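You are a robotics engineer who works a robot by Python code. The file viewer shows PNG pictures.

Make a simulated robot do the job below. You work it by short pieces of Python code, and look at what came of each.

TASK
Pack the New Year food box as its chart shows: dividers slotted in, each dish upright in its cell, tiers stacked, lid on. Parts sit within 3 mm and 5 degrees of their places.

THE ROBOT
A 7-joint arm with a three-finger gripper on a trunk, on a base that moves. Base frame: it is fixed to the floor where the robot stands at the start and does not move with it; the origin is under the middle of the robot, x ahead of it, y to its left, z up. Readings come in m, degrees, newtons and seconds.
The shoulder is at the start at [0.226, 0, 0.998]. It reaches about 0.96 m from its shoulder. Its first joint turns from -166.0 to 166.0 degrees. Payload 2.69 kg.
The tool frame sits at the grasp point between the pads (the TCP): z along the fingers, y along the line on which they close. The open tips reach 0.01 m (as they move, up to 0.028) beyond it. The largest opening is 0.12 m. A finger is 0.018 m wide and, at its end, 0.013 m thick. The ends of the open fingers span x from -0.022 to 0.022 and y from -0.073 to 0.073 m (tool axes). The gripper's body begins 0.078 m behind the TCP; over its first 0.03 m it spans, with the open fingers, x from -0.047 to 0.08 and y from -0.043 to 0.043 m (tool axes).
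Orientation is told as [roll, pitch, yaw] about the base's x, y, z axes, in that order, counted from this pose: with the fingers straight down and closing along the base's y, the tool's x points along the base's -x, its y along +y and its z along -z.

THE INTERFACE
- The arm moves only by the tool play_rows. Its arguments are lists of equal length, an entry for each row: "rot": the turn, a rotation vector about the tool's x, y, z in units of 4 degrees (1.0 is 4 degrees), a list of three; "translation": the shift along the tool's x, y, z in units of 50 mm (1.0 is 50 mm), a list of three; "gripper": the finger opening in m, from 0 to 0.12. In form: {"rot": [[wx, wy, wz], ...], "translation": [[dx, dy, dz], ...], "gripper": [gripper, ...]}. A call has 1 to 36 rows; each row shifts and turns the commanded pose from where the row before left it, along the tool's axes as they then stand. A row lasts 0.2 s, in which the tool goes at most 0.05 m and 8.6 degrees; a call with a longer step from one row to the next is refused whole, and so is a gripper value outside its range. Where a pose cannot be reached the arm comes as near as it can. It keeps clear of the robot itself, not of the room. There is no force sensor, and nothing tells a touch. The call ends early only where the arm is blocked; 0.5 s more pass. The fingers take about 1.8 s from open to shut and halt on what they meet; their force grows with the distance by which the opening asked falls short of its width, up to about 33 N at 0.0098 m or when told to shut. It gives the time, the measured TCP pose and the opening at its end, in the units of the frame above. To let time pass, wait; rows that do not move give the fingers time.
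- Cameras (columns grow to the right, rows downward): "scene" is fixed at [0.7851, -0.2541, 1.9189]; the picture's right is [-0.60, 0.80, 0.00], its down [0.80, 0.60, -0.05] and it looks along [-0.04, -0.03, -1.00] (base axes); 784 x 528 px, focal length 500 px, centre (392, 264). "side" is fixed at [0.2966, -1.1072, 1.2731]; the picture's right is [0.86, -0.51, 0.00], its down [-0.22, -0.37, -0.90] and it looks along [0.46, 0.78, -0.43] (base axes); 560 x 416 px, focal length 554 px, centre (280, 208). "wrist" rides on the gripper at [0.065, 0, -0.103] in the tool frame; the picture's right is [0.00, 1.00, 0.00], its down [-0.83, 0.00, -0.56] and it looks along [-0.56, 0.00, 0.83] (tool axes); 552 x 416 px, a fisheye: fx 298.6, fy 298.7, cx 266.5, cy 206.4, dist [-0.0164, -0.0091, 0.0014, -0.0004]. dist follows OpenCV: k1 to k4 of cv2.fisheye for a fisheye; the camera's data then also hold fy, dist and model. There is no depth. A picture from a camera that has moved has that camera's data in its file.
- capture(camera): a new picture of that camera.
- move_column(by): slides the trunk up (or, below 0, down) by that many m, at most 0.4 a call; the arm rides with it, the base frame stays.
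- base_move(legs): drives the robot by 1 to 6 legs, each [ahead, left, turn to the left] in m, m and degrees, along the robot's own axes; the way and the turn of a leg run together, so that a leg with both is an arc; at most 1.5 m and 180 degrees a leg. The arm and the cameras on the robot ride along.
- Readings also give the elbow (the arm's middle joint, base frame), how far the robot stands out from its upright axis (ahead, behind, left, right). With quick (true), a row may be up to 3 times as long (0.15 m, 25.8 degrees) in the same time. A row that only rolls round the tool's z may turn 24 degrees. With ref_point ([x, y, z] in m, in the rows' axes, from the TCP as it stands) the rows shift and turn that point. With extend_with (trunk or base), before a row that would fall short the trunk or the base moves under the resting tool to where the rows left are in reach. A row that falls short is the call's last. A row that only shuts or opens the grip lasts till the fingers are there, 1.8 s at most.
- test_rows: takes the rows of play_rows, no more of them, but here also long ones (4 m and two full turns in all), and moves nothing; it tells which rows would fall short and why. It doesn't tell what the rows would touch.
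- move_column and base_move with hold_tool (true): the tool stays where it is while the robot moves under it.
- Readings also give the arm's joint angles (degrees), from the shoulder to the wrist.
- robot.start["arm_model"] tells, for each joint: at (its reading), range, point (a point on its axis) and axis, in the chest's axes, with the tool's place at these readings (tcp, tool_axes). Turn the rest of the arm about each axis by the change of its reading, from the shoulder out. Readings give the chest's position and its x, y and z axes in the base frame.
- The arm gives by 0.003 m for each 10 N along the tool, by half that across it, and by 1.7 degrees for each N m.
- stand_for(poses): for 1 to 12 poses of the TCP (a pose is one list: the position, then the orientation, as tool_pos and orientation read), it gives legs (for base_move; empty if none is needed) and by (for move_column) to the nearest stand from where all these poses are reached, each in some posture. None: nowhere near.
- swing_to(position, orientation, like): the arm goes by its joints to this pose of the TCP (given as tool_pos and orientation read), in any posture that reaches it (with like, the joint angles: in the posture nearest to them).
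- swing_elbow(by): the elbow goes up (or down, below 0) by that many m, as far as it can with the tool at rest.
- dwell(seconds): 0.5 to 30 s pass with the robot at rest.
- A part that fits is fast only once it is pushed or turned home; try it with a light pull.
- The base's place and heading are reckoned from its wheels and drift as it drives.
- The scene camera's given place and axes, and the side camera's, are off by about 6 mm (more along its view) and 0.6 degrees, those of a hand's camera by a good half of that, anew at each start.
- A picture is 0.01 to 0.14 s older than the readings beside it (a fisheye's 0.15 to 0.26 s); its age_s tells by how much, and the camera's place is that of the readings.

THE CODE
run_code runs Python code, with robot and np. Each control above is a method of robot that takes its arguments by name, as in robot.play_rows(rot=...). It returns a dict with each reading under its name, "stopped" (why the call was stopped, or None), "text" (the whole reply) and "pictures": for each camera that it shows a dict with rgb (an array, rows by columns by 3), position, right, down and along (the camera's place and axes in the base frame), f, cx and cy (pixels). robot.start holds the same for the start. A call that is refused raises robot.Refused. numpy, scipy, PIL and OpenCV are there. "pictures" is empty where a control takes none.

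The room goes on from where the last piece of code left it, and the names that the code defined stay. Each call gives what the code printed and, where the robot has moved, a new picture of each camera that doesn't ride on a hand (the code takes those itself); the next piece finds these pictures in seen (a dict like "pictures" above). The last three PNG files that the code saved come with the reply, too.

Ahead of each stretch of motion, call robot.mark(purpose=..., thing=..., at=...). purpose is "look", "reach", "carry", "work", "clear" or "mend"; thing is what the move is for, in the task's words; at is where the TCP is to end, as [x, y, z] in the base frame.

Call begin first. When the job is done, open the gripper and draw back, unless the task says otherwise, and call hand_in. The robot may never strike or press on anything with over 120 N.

Request:
begin()

```text
The code runs in /workdir/runs/start0.
time: 0.0
tool_pos: [0.5498, 0.0653, 1.0251]
orientation: [0.1, 0.0, 0.0]
opening: 0.1201
joint angles: [-72.3, 101.8, 52.2, 119.9, 58.4, 114.7, 121.2]
elbow: [0.36, 0.3231, 1.0946]
trunk travel left (down, up): [-0.575, 0.038]
robot x, y, heading: [0.0026, -0.0029, 0.0]
stands out: [0.6, 0.306, 0.391, 0.306]
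chest position: [0.1256, -0.0006, 0.9982]
chest axes: [[1.0, 0.0, 0.0], [0.0, 1.0, 0.0], [0.0, 0.0, 1.0]]
at 0 s; pictures: scene, side
```

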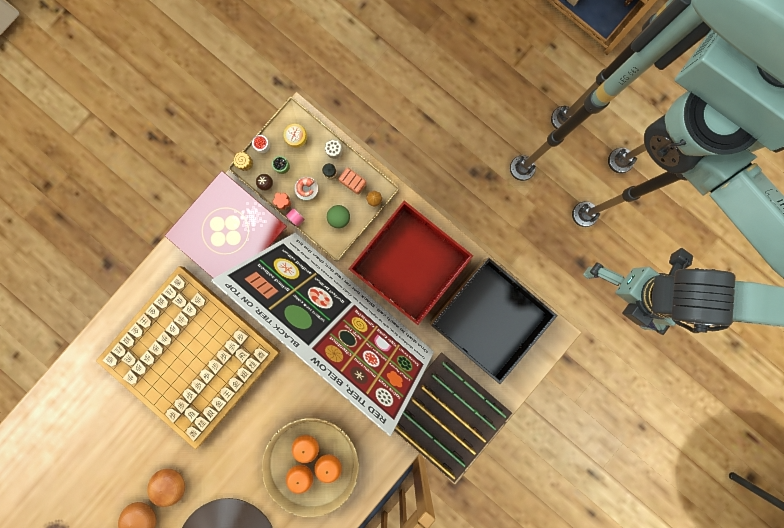

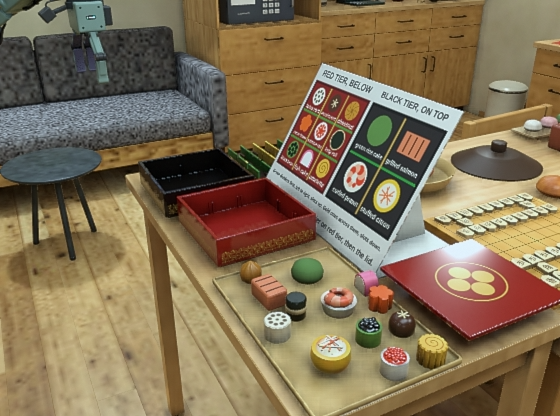

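```python
import cv2, json
from PIL import Image
print(robot.start.keys())
for k,v in robot.start.items():
    if k not in('pictures',): print(k, v if k!='text' else '')
P=robot.start['pictures']
for c in P:
    print(c,{k:v for k,v in P[c].items() if k!='rgb'})
def crop(img,x0,y0,x1,y1,s,name):
    a=img[y0:y1,x0:x1]
    a=cv2.resize(a,None,fx=s,fy=s,interpolation=cv2.INTER_CUBIC)
    Image.fromarray(a).save(name)
crop(P['scene']['rgb'],160,80,600,500,3,'a.png')
crop(P['side']['rgb'],260,50,470,280,5,'b.png')
crop(P['side']['rgb'],120,120,480,416,3.5,'c.png')
```

```text
dict_keys(['stopped', 'text', 'time', 'tool_pos', 'orientation', 'opening', 'joint angles', 'elbow', 'trunk travel left (down, up)', 'robot x, y, heading', 'stands out', 'chest position', 'chest axes', 'pictures', 'arm_model'])
stopped None
text 
time 0.0
tool_pos [0.5498, 0.0653, 1.0251]
orientation [0.1, 0.0, 0.0]
opening 0.1201
joint angles [-72.3, 101.8, 52.2, 119.9, 58.4, 114.7, 121.2]
elbow [0.36, 0.3231, 1.0946]
trunk travel left (down, up) [-0.575, 0.038]
robot x, y, heading [0.0026, -0.0029, 0.0]
stands out [0.6, 0.306, 0.391, 0.306]
chest position [0.1256, -0.0006, 0.9982]
chest axes [[1.0, 0.0, 0.0], [0.0, 1.0, 0.0], [0.0, 0.0, 1.0]]
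arm_model {'at': [-72.26, 101.77, 52.21, 119.88, 58.43, 114.71, 121.25], 'range': [[-164.0, 164.0], [-66.0, 124.0], [-147.0, 147.0], [2.0, 147.0], [-164.0, 164.0], [-115.0, 115.0], [-172.0, 172.0]], 'point': [[0.1, 0.0, 0.1], [0.1, 0.0, 0.0], [0.1322, 0.1007, 0.022], [0.2326, 0.323, 0.0946], [0.3086, 0.2557, 0.1596], [0.4239, 0.0656, 0.262], [0.4239, 0.0656, 0.192]], 'axis': [[0.0, 0.0, -1.0], [0.9524, -0.3047, 0.0], [0.2983, 0.9324, 0.2041], [0.6327, -0.0331, -0.7737], [0.471, -0.7766, 0.4184], [0.855, 0.5187, 0.0003], [0.0005, -0.0003, -1.0]], 'slides': [False, False, False, False, False, False, False], 'tcp': [0.424, 0.0655, 0.0266], 'tool_axes': [[-1.0, 0.0, -0.0005], [0.0, 1.0, -0.0003], [0.0005, -0.0003, -1.0]]}
scene {'position': array([ 0.7851, -0.2541,  1.9189]), 'right': array([-0.605 ,  0.7962,  0.    ]), 'down': array([ 0.7952,  0.6042, -0.0507]), 'along': array([-0.0404, -0.0307, -0.9987]), 'f': 500.1, 'cx': 392.0, 'cy': 264.0, 'age_s': 0.022}
wrist {'position': array([0.4852, 0.0648, 1.1266]), 'right': array([-4.8e-03,  1.0e+00,  1.0e-04]), 'down': array([0.8316, 0.0039, 0.5553]), 'along': array([ 0.5553,  0.0027, -0.8316]), 'f': 298.6, 'cx': 266.5, 'cy': 206.4, 'fy': 298.7, 'dist': array([-0.0164, -0.0091,  0.0014, -0.0004]), 'model': 'fisheye', 'age_s': 0.245}
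side {'position': array([ 0.2966, -1.1072,  1.2731]), 'right': array([ 0.8627, -0.5057,  0.    ]), 'down': array([-0.2198, -0.3749, -0.9006]), 'along': array([ 0.4555,  0.777 , -0.4345]), 'f': 554.1, 'cx': 280.0, 'cy': 208.0, 'age_s': 0.037}
at 0 s; pictures: a.png, b.png, c.png
```

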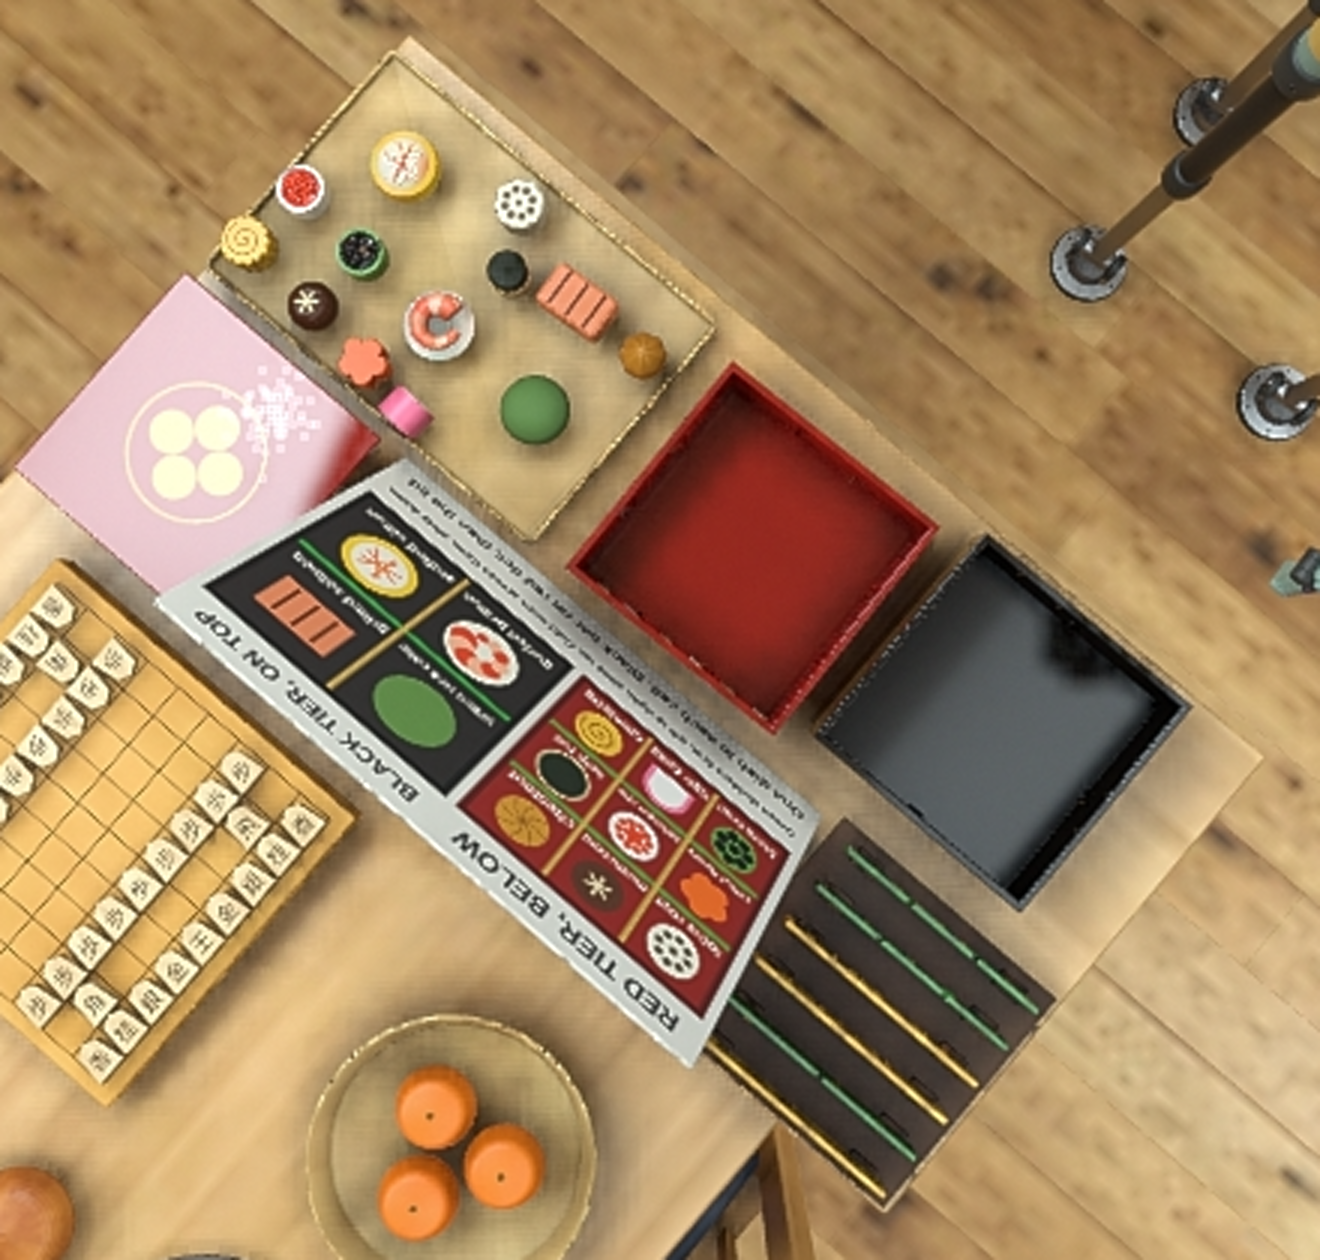

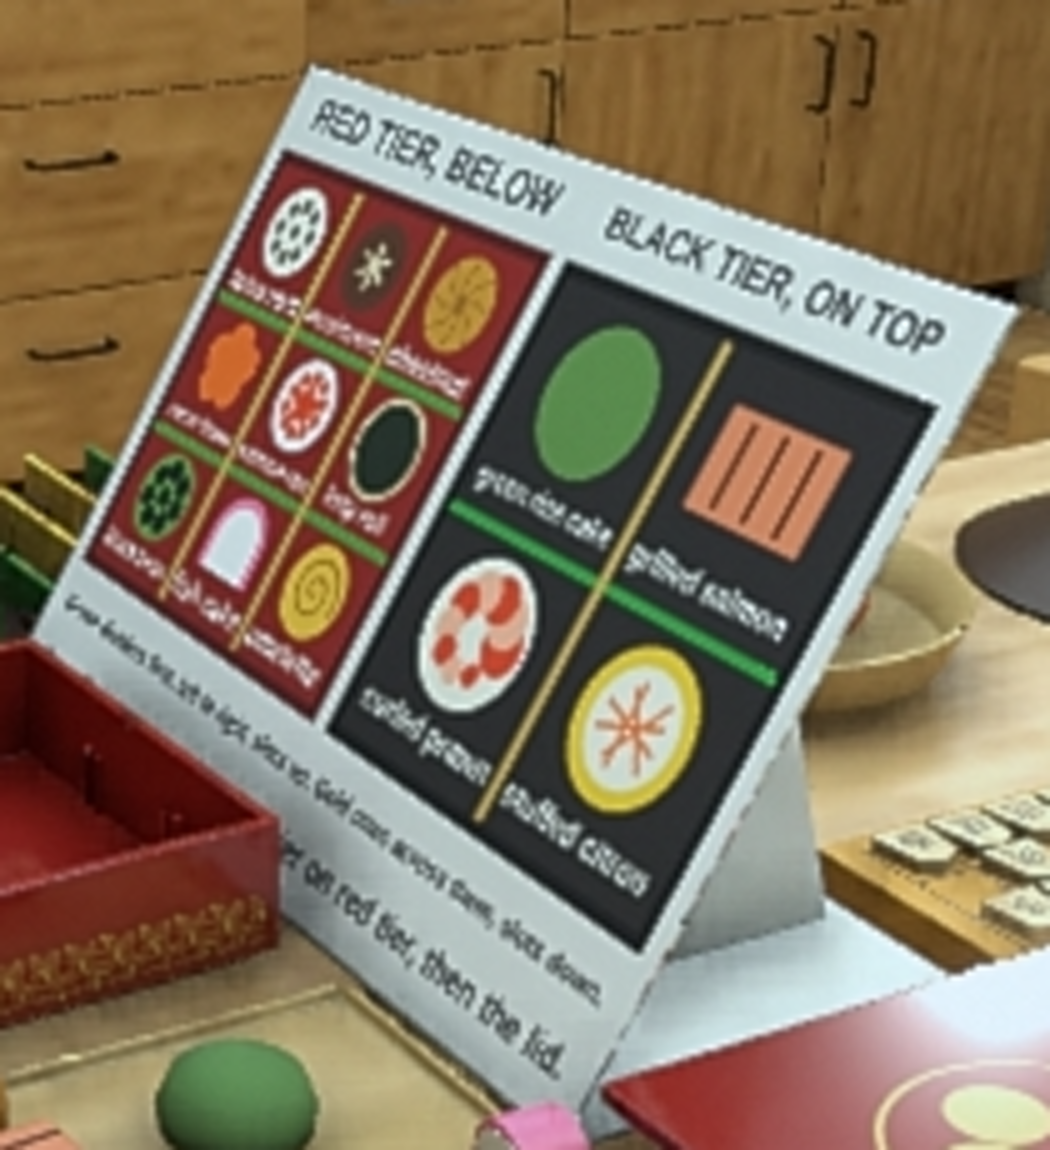

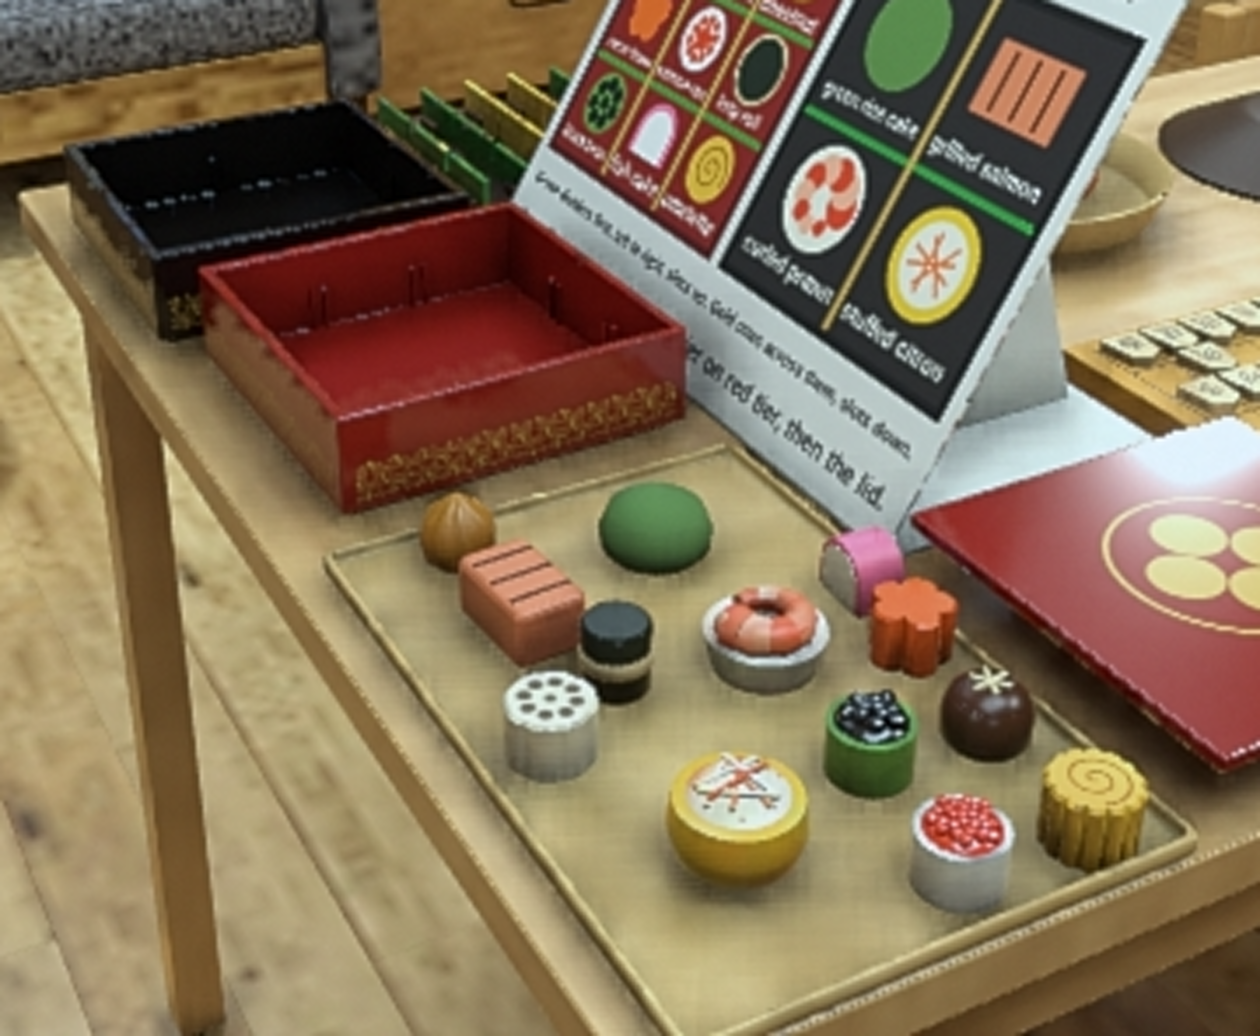

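```python
Image.fromarray(cv2.resize(P['wrist']['rgb'],None,fx=2.5,fy=2.5,interpolation=cv2.INTER_CUBIC)).save('a.png')
# average several captures for less noise
def avg(cam,n=6):
    L=[robot.capture(camera=cam)['pictures'][cam] for i in range(n)]
    d=dict(L[-1]); d['rgb']=np.mean([l['rgb'].astype(float) for l in L],0).round().astype(np.uint8)
    return d
SC=avg('scene'); SD=avg('side')
src=np.float32([[322.4,63],[464,111],[377,276],[265,178]])
dst=np.float32([[0,0],[1400,0],[1400,1000],[0,1000]])
H=cv2.getPerspectiveTransform(src,dst)
Image.fromarray(cv2.warpPerspective(SD['rgb'],H,(1400,1050),flags=cv2.INTER_CUBIC)).save('b.png')
src=np.float32([[390.3,435],[211.7,280.7],[296,233],[433,352]])
H=cv2.getPerspectiveTransform(src,dst)
Image.fromarray(cv2.warpPerspective(SC['rgb'],H,(1400,1050),flags=cv2.INTER_CUBIC)).save('c.png')
```

```text
at 0 s; pictures: a.png, b.png, c.png
```

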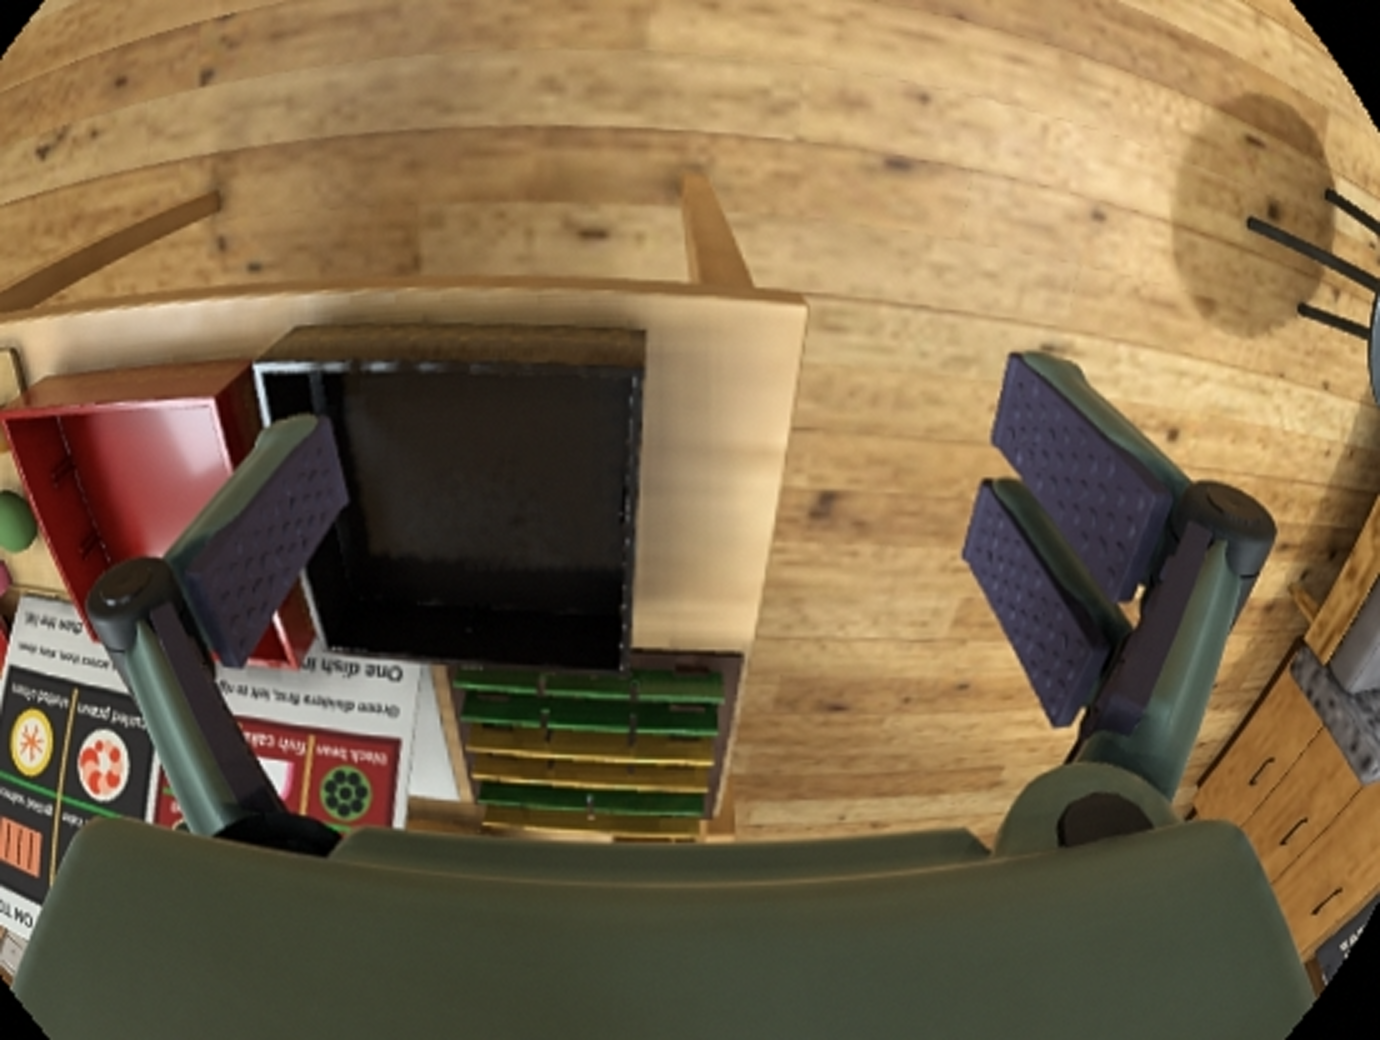

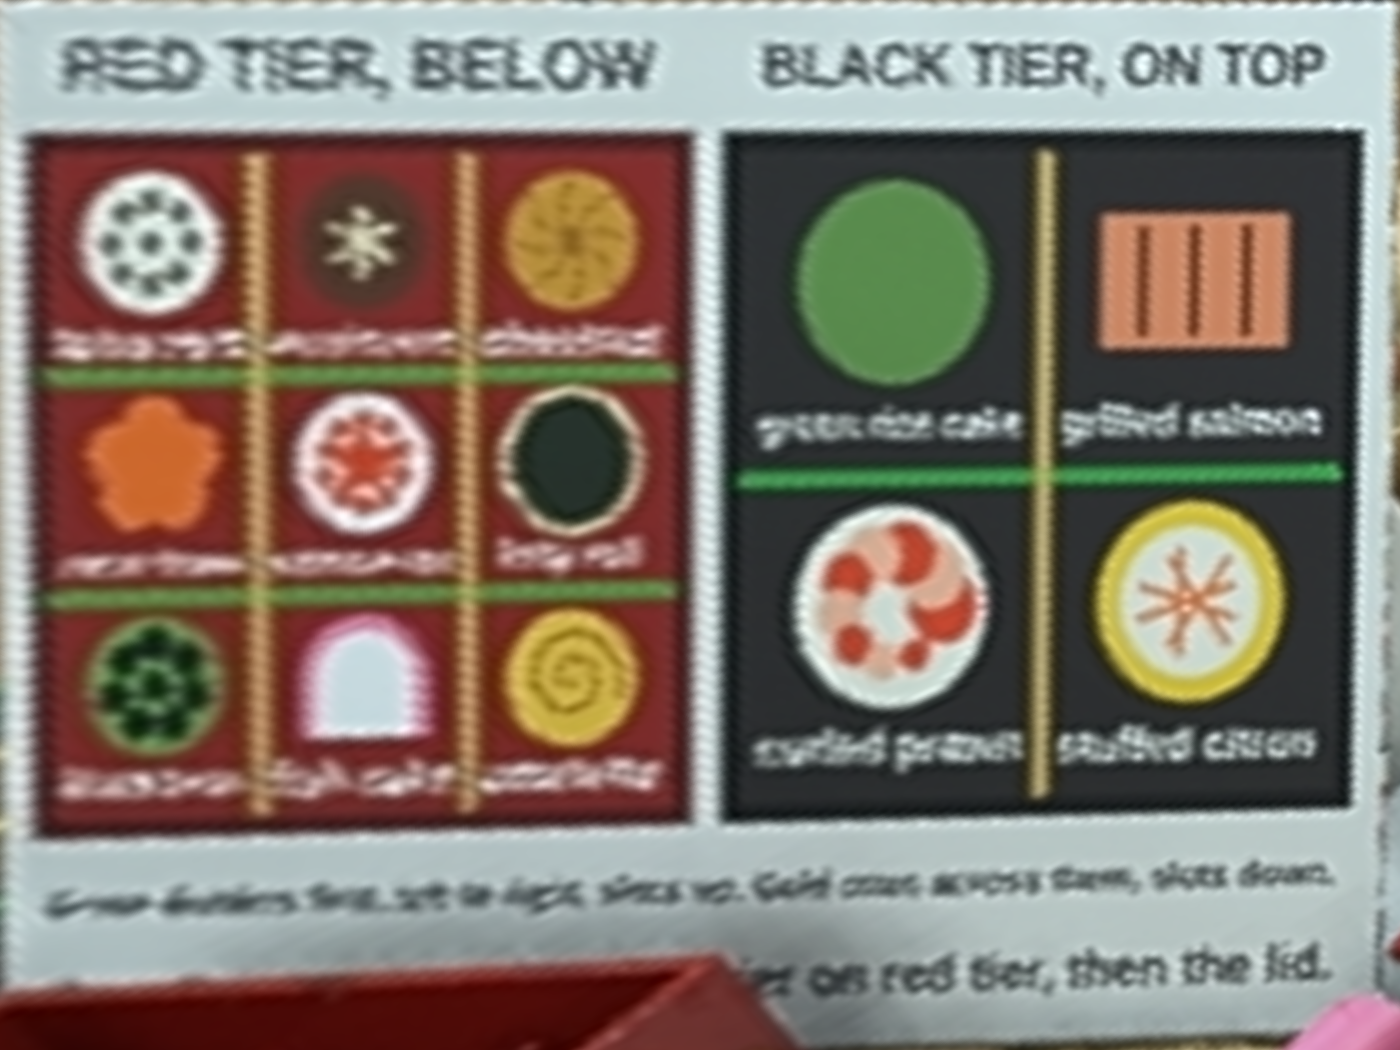

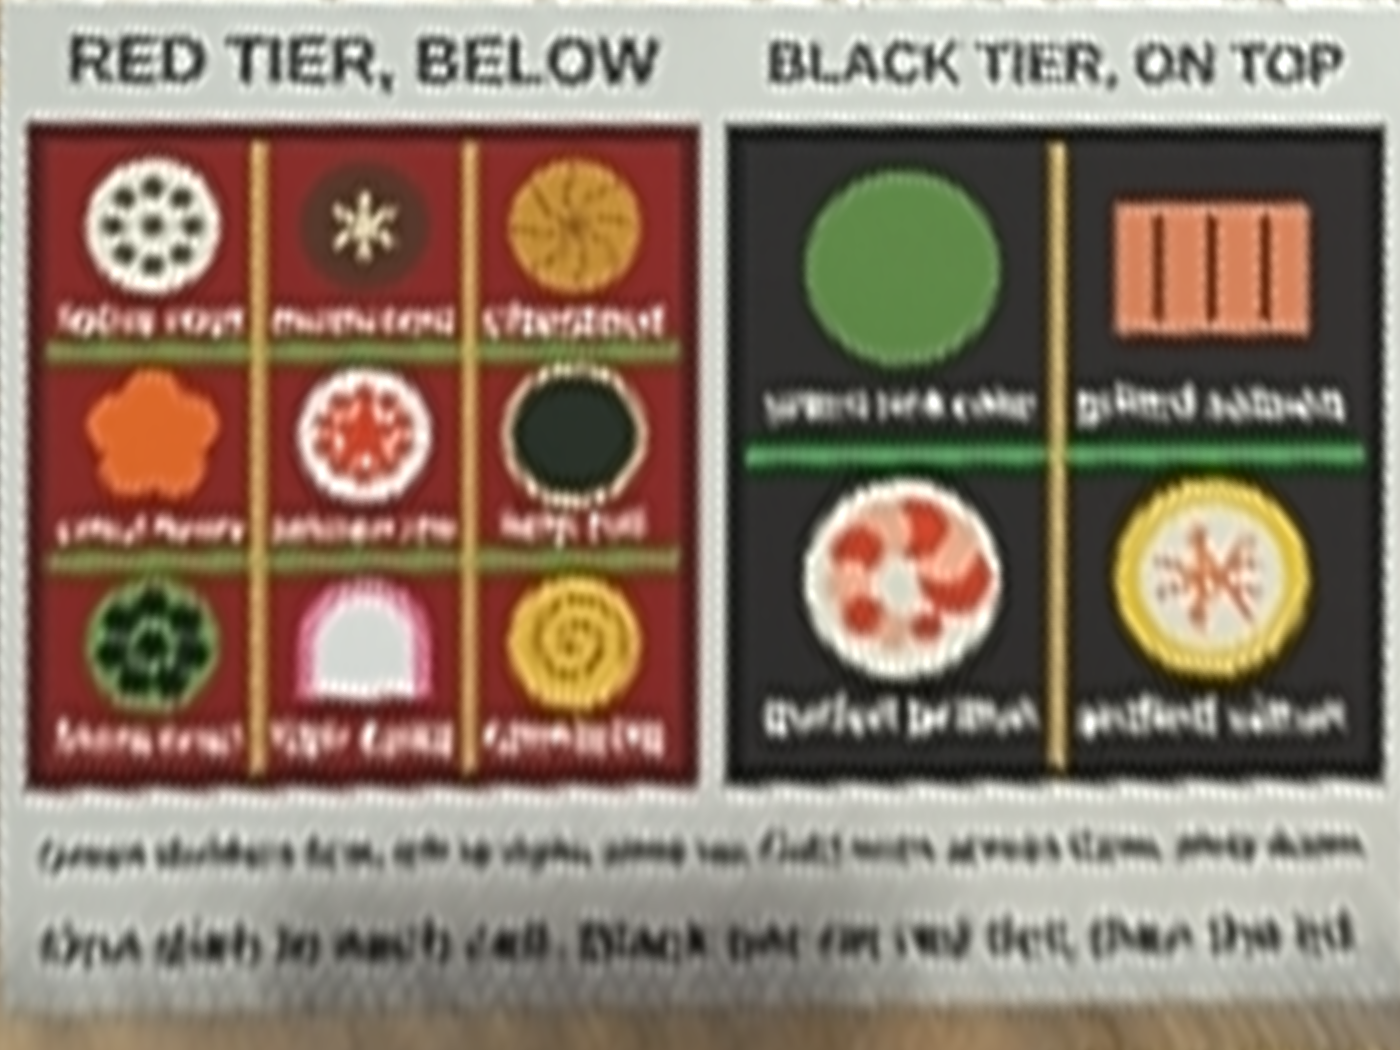

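```python
from scipy.spatial.transform import Rotation as Rot
from scipy.optimize import least_squares
def ray(c,u,v):
    R=np.array([c['right'],c['down'],c['along']]).T
    if c.get('model')=='fisheye':
        K=np.array([[c['f'],0,c['cx']],[0,c['fy'],c['cy']],[0,0,1]])
        x=(u-c['cx'])/c['f']; y=(v-c['cy'])/c['fy']; td=np.hypot(x,y); k=c['dist']; t=td
        for i in range(10): t=td/(1+k[0]*t**2+k[1]*t**4+k[2]*t**6+k[3]*t**8)
        d=np.array([np.sin(t)*x/max(td,1e-9),np.sin(t)*y/max(td,1e-9),np.cos(t)])
    else:
        d=np.array([(u-c['cx'])/c['f'],(v-c['cy'])/c['f'],1.]); d/=np.linalg.norm(d)
    return np.array(c['position']),R@d
def proj(c,X):
    X=np.asarray(X,float); R=np.array([c['right'],c['down'],c['along']])
    p=(X-c['position'])@R.T
    if c.get('model')=='fisheye':
        r=np.hypot(p[...,0],p[...,1]); t=np.arctan2(r,p[...,2]); k=c['dist']
        td=t*(1+k[0]*t**2+k[1]*t**4+k[2]*t**6+k[3]*t**8); s=td/np.maximum(r,1e-12)
        return np.stack([c['cx']+c['f']*s*p[...,0],c['cy']+c['fy']*s*p[...,1]],-1)
    return np.stack([c['cx']+c['f']*p[...,0]/p[...,2],c['cy']+c['f']*p[...,1]/p[...,2]],-1)
def onz(c,u,v,z):
    o,d=ray(c,u,v); return o+d*(z-o[2])/d[2]
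def tri(obs):
    A=np.zeros((3,3));b=np.zeros(3)
    for c,u,v in obs:
        o,d=ray(c,u,v); M=np.eye(3)-np.outer(d,d); A+=M; b+=M@o
    X=np.linalg.solve(A,b)
    return X,[np.round(proj(c,X)-[u,v],1) for c,u,v in obs]
def zoom(c,x0,y0,x1,y1,s,name,gamma=1.0,pts=None,lines=None,grid=10):
    img=c['rgb'] if isinstance(c,dict) else c
    M=np.float32([[s,0,-x0*s],[0,s,-y0*s]])
    a=cv2.warpAffine(img,M,(int((x1-x0)*s),int((y1-y0)*s)),flags=cv2.INTER_CUBIC)
    a=(255*(a/255.)**gamma).astype(np.uint8).copy()
    if grid:
        for x in range(int(np.ceil(x0/grid))*grid,x1,grid):
            cv2.line(a,(int((x-x0)*s),0),(int((x-x0)*s),8),(0,255,255),1); cv2.putText(a,str(x),(int((x-x0)*s)-10,20),0,0.35,(0,255,255),1)
        for y in range(int(np.ceil(y0/grid))*grid,y1,grid):
            cv2.line(a,(0,int((y-y0)*s)),(8,int((y-y0)*s)),(0,255,255),1); cv2.putText(a,str(y),(10,int((y-y0)*s)+4),0,0.35,(0,255,255),1)
    if pts is not None:
        for p in np.reshape(pts,(-1,2)): cv2.circle(a,(int(round((p[0]-x0)*s)),int(round((p[1]-y0)*s))),2,(0,255,255),-1)
    if lines is not None:
        for l in lines:
            cv2.polylines(a,[np.round((np.array(l)-[x0,y0])*s*16).astype(np.int32)],False,(0,255,255),1,cv2.LINE_AA,4)
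    Image.fromarray(a).save(name)
W0=avg('wrist')
zoom(SC,340,190,590,490,4.5,'a.png',0.7)
zoom(SD,120,130,330,280,6.5,'b.png',0.6)
zoom(W0,0,100,330,350,4.5,'c.png',0.6)
```

```text
at 0 s; pictures: a.png, b.png, c.png
```

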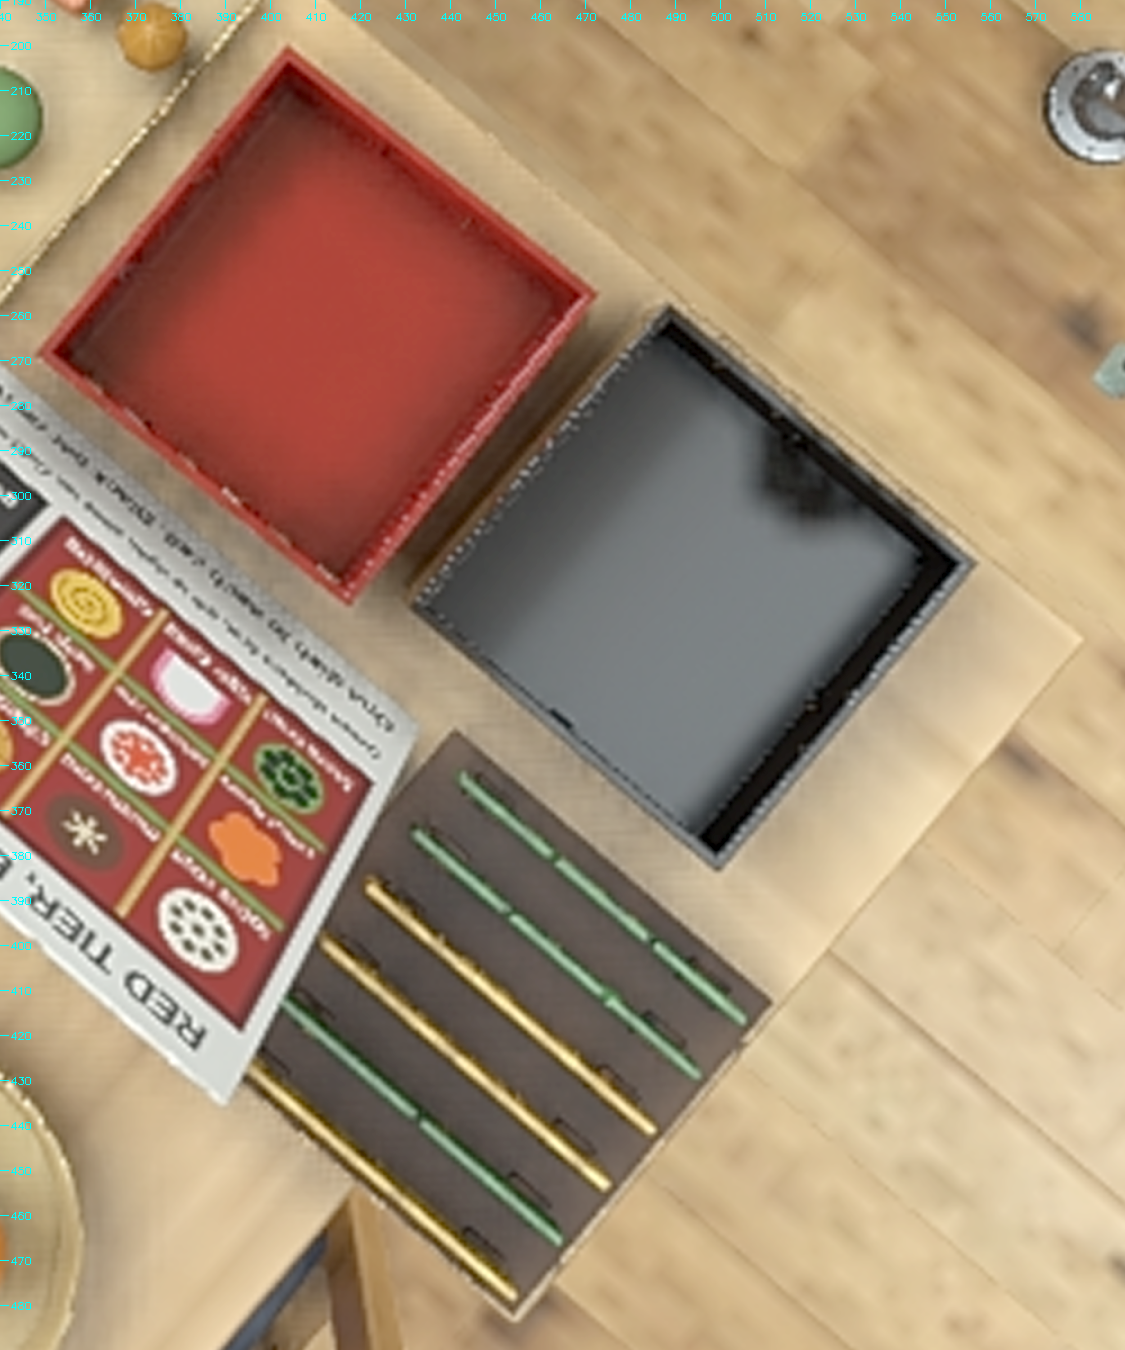

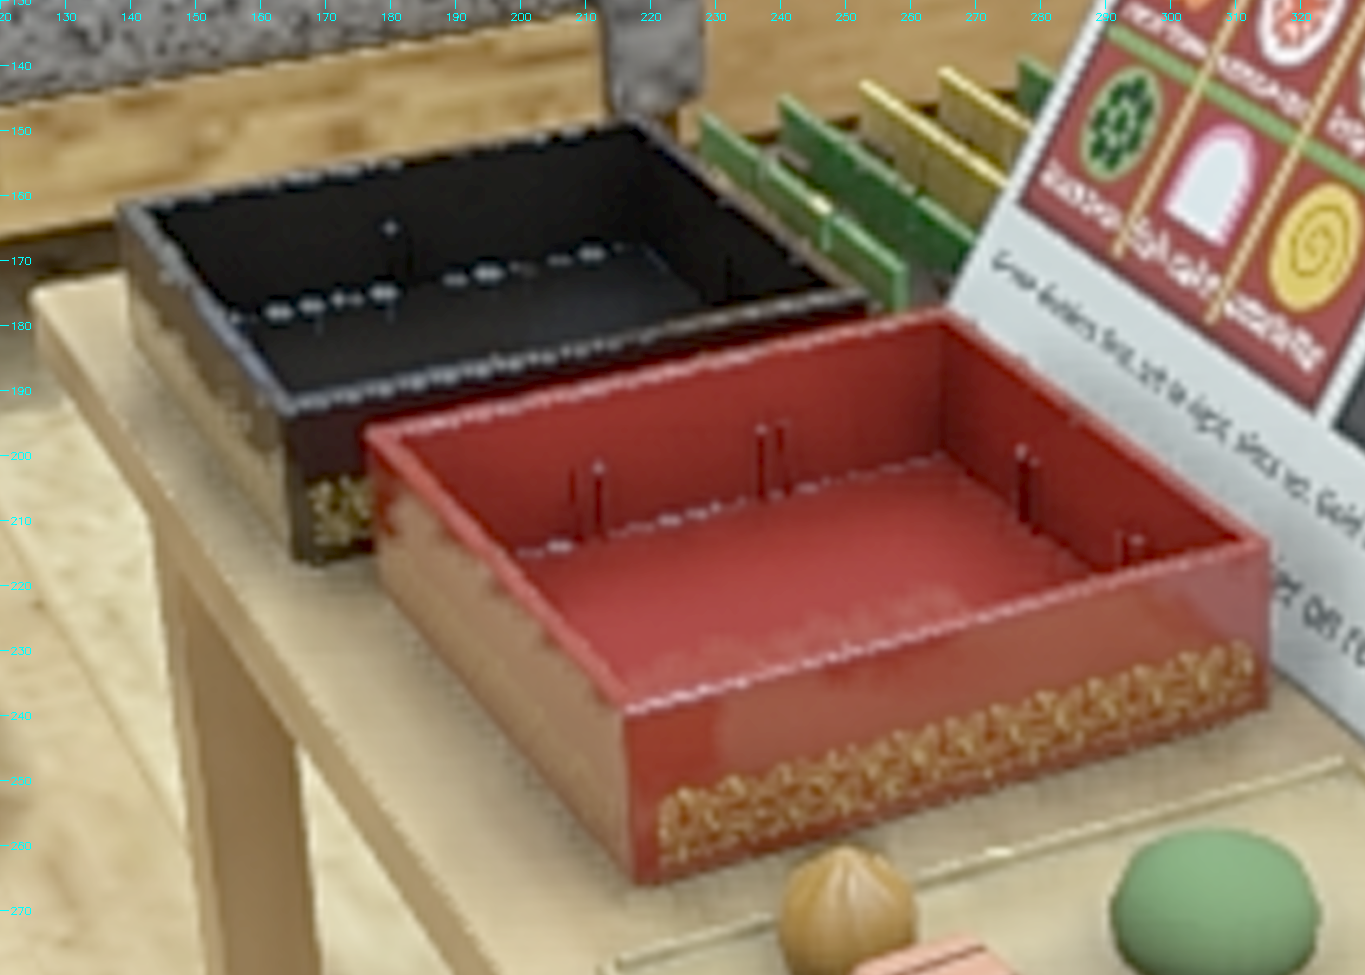

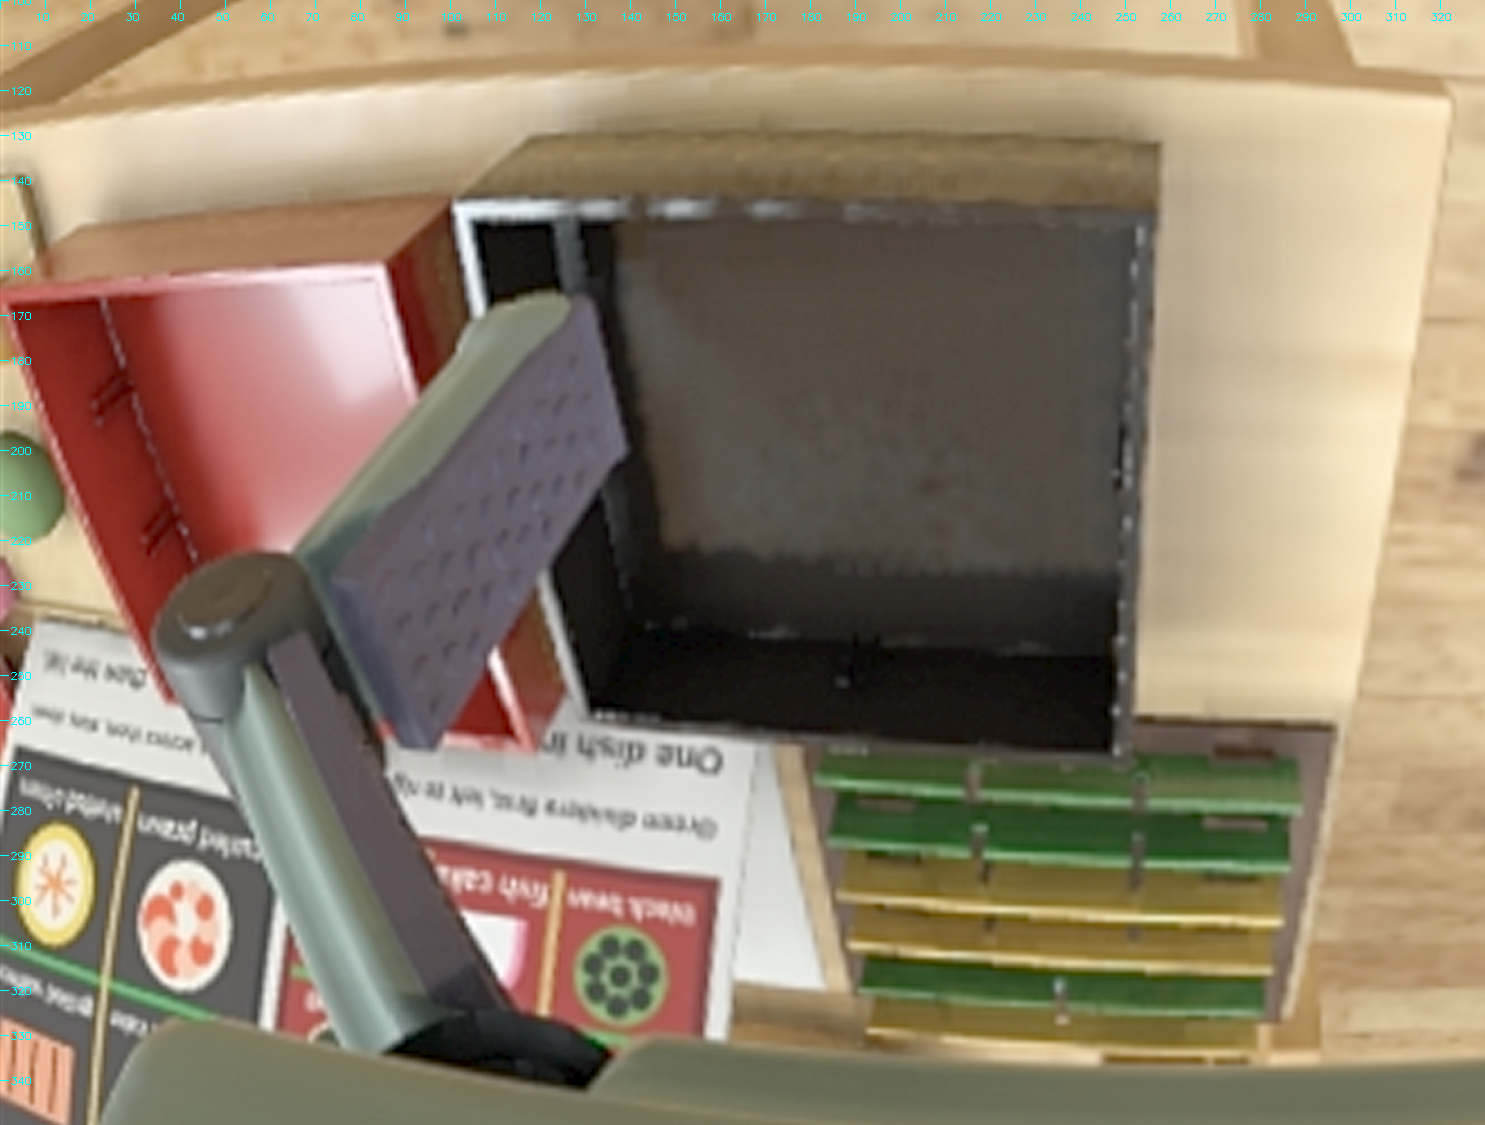

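```python
def zs(x0,y0,s): return lambda u,v:(x0+u/s,y0+v/s)
a=zs(340,190,4.5); b=zs(120,130,6.5); c=zs(0,100,4.5)
pts={
'rA':[(SC,*a(288,46)),(SD,*b(625,712)),(W0,*c(2,292))],
'rB':[(SC,*a(597,294)),(SD,*b(365,432)),(W0,*c(385,262))],
'rC':[(SC,*a(349,605)),(SD,*b(945,308)),(W0,*c(535,752))],
'rD':[(SC,*a(40,353)),(SD,*b(1269,540))],
'kA':[(SC,*a(668,303)),(SD,*b(283,413)),(W0,*c(452,200))],
'kB':[(SC,*a(976,564)),(SD,*b(117,207)),(W0,*c(1158,212))],
'kC':[(SC,*a(718,872)),(SD,*b(640,115)),(W0,*c(1131,760))],
'kD':[(SC,*a(411,605)),(SD,*b(872,295)),(W0,*c(588,722))],
'tc':[(SC,*a(1083,639)),(SD,*b(30,293)),(W0,*c(1450,97))],
'kAb':[(SD,*b(296,563)),(W0,*c(530,135))],
'g1L':[(SC,*a(745,1020)),(SD,*b(702,115)),(W0,*c(1302,806))],
'g1R':[(SC,*a(460,776)),(SD,*b(903,268)),(W0,*c(815,783))],
'g2L':[(SC,*a(700,1076)),(SD,*b(782,97)),(W0,*c(1291,867))],
'y1L':[(SC,*a(655,1133)),(SD,*b(863,83)),(W0,*c(1283,922))],
'y2L':[(SC,*a(609,1187)),(SD,*b(943,70)),(W0,*c(1272,971))],
'g3L':[(SC,*a(562,1242)),(SD,*b(1020,60)),(W0,*c(1264,1014))],
}
for k,o in pts.items():
    X,r=tri(o); print(k,X.round(4),r, tri(o[:2])[0].round(4))
```

```text
rA [ 0.6131 -0.3527  0.8228] [array([-0.4,  0.1]), array([-1.1,  0.3]), array([0.1, 0.8])] [ 0.6137 -0.3526  0.8233]
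rB [ 0.617  -0.1604  0.8257] [array([-0.2, -1.2]), array([-0.4, -0. ]), array([1.5, 1.7])] [ 0.6186 -0.1584  0.8246]
rC [ 0.8099 -0.1672  0.8256] [array([-0.7, -1.8]), array([-0.9,  0.8]), array([2. , 2.9])] [ 0.8128 -0.1643  0.8261]
rD [ 0.8075 -0.3581  0.8263] [array([-1. ,  0.3]), array([-1.2, -0. ])] [ 0.8075 -0.3581  0.8263]
kA [ 0.6004 -0.1315  0.8252] [array([-0.9, -1.2]), array([-1. , -0.4]), array([2.1, 1.7])] [ 0.6021 -0.1286  0.8232]
kB [0.6111 0.0603 0.8262] [array([-1.5, -2.2]), array([-0.1, -0.3]), array([4.4, 2. ])] [0.6126 0.0664 0.8234]
kC [0.8034 0.0495 0.8249] [array([-1. , -2.7]), array([-0.3,  1.1]), array([3.6, 4.1])] [0.8066 0.0544 0.8259]
kD [ 0.7942 -0.1425  0.824 ] [array([-1.1, -0.7]), array([-1.8,  1.1]), array([1. , 2.9])] [ 0.7963 -0.1413  0.8259]
tc [0.5987 0.1422 0.7671] [array([-1.7, -2.7]), array([ 0.5, -0.1]), array([5. , 1.9])] [0.6001 0.1502 0.7639]
kAb [ 0.5995 -0.1345  0.7745] [array([-0.6,  0.3]), array([-0.1,  1. ])] [ 0.5995 -0.1345  0.7745]
g1L [0.8552 0.1098 0.7974] [array([-1.8, -2.3]), array([-0.6,  1. ]), array([3.4, 3.3])] [0.858  0.1149 0.7982]
g1R [ 0.8452 -0.0716  0.7989] [array([-1.2, -1.7]), array([-1.1,  0.8]), array([2.1, 2.9])] [ 0.848  -0.0682  0.7994]
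g2L [0.8897 0.1078 0.7989] [array([-1.6, -2.6]), array([-0.4,  1.1]), array([3.4, 3.4])] [0.8926 0.1131 0.8001]
y1L [0.9251 0.1066 0.7988] [array([-1.7, -2.6]), array([-0.4,  1.1]), array([3.3, 3.2])] [0.928  0.1119 0.8   ]
y2L [0.9598 0.1038 0.799 ] [array([-1.9, -2.6]), array([-0.5,  1.2]), array([3.2, 3.1])] [0.9627 0.1092 0.8003]
g3L [0.9949 0.1018 0.7979] [array([-1.7, -2.6]), array([-0.3,  1.1]), array([3. , 2.8])] [0.9977 0.1072 0.7991]
at 0 s; pictures: none, as the robot has not moved
```

```python
zoom(SC,150,85,410,310,5.2,'a.png',0.9)
zoom(SD,370,220,560,416,6.5,'b.png',0.7)
zoom(SD,225,245,465,400,5.8,'c.png',0.9)
```

```text
at 0 s; pictures: a.png, b.png, c.png
```

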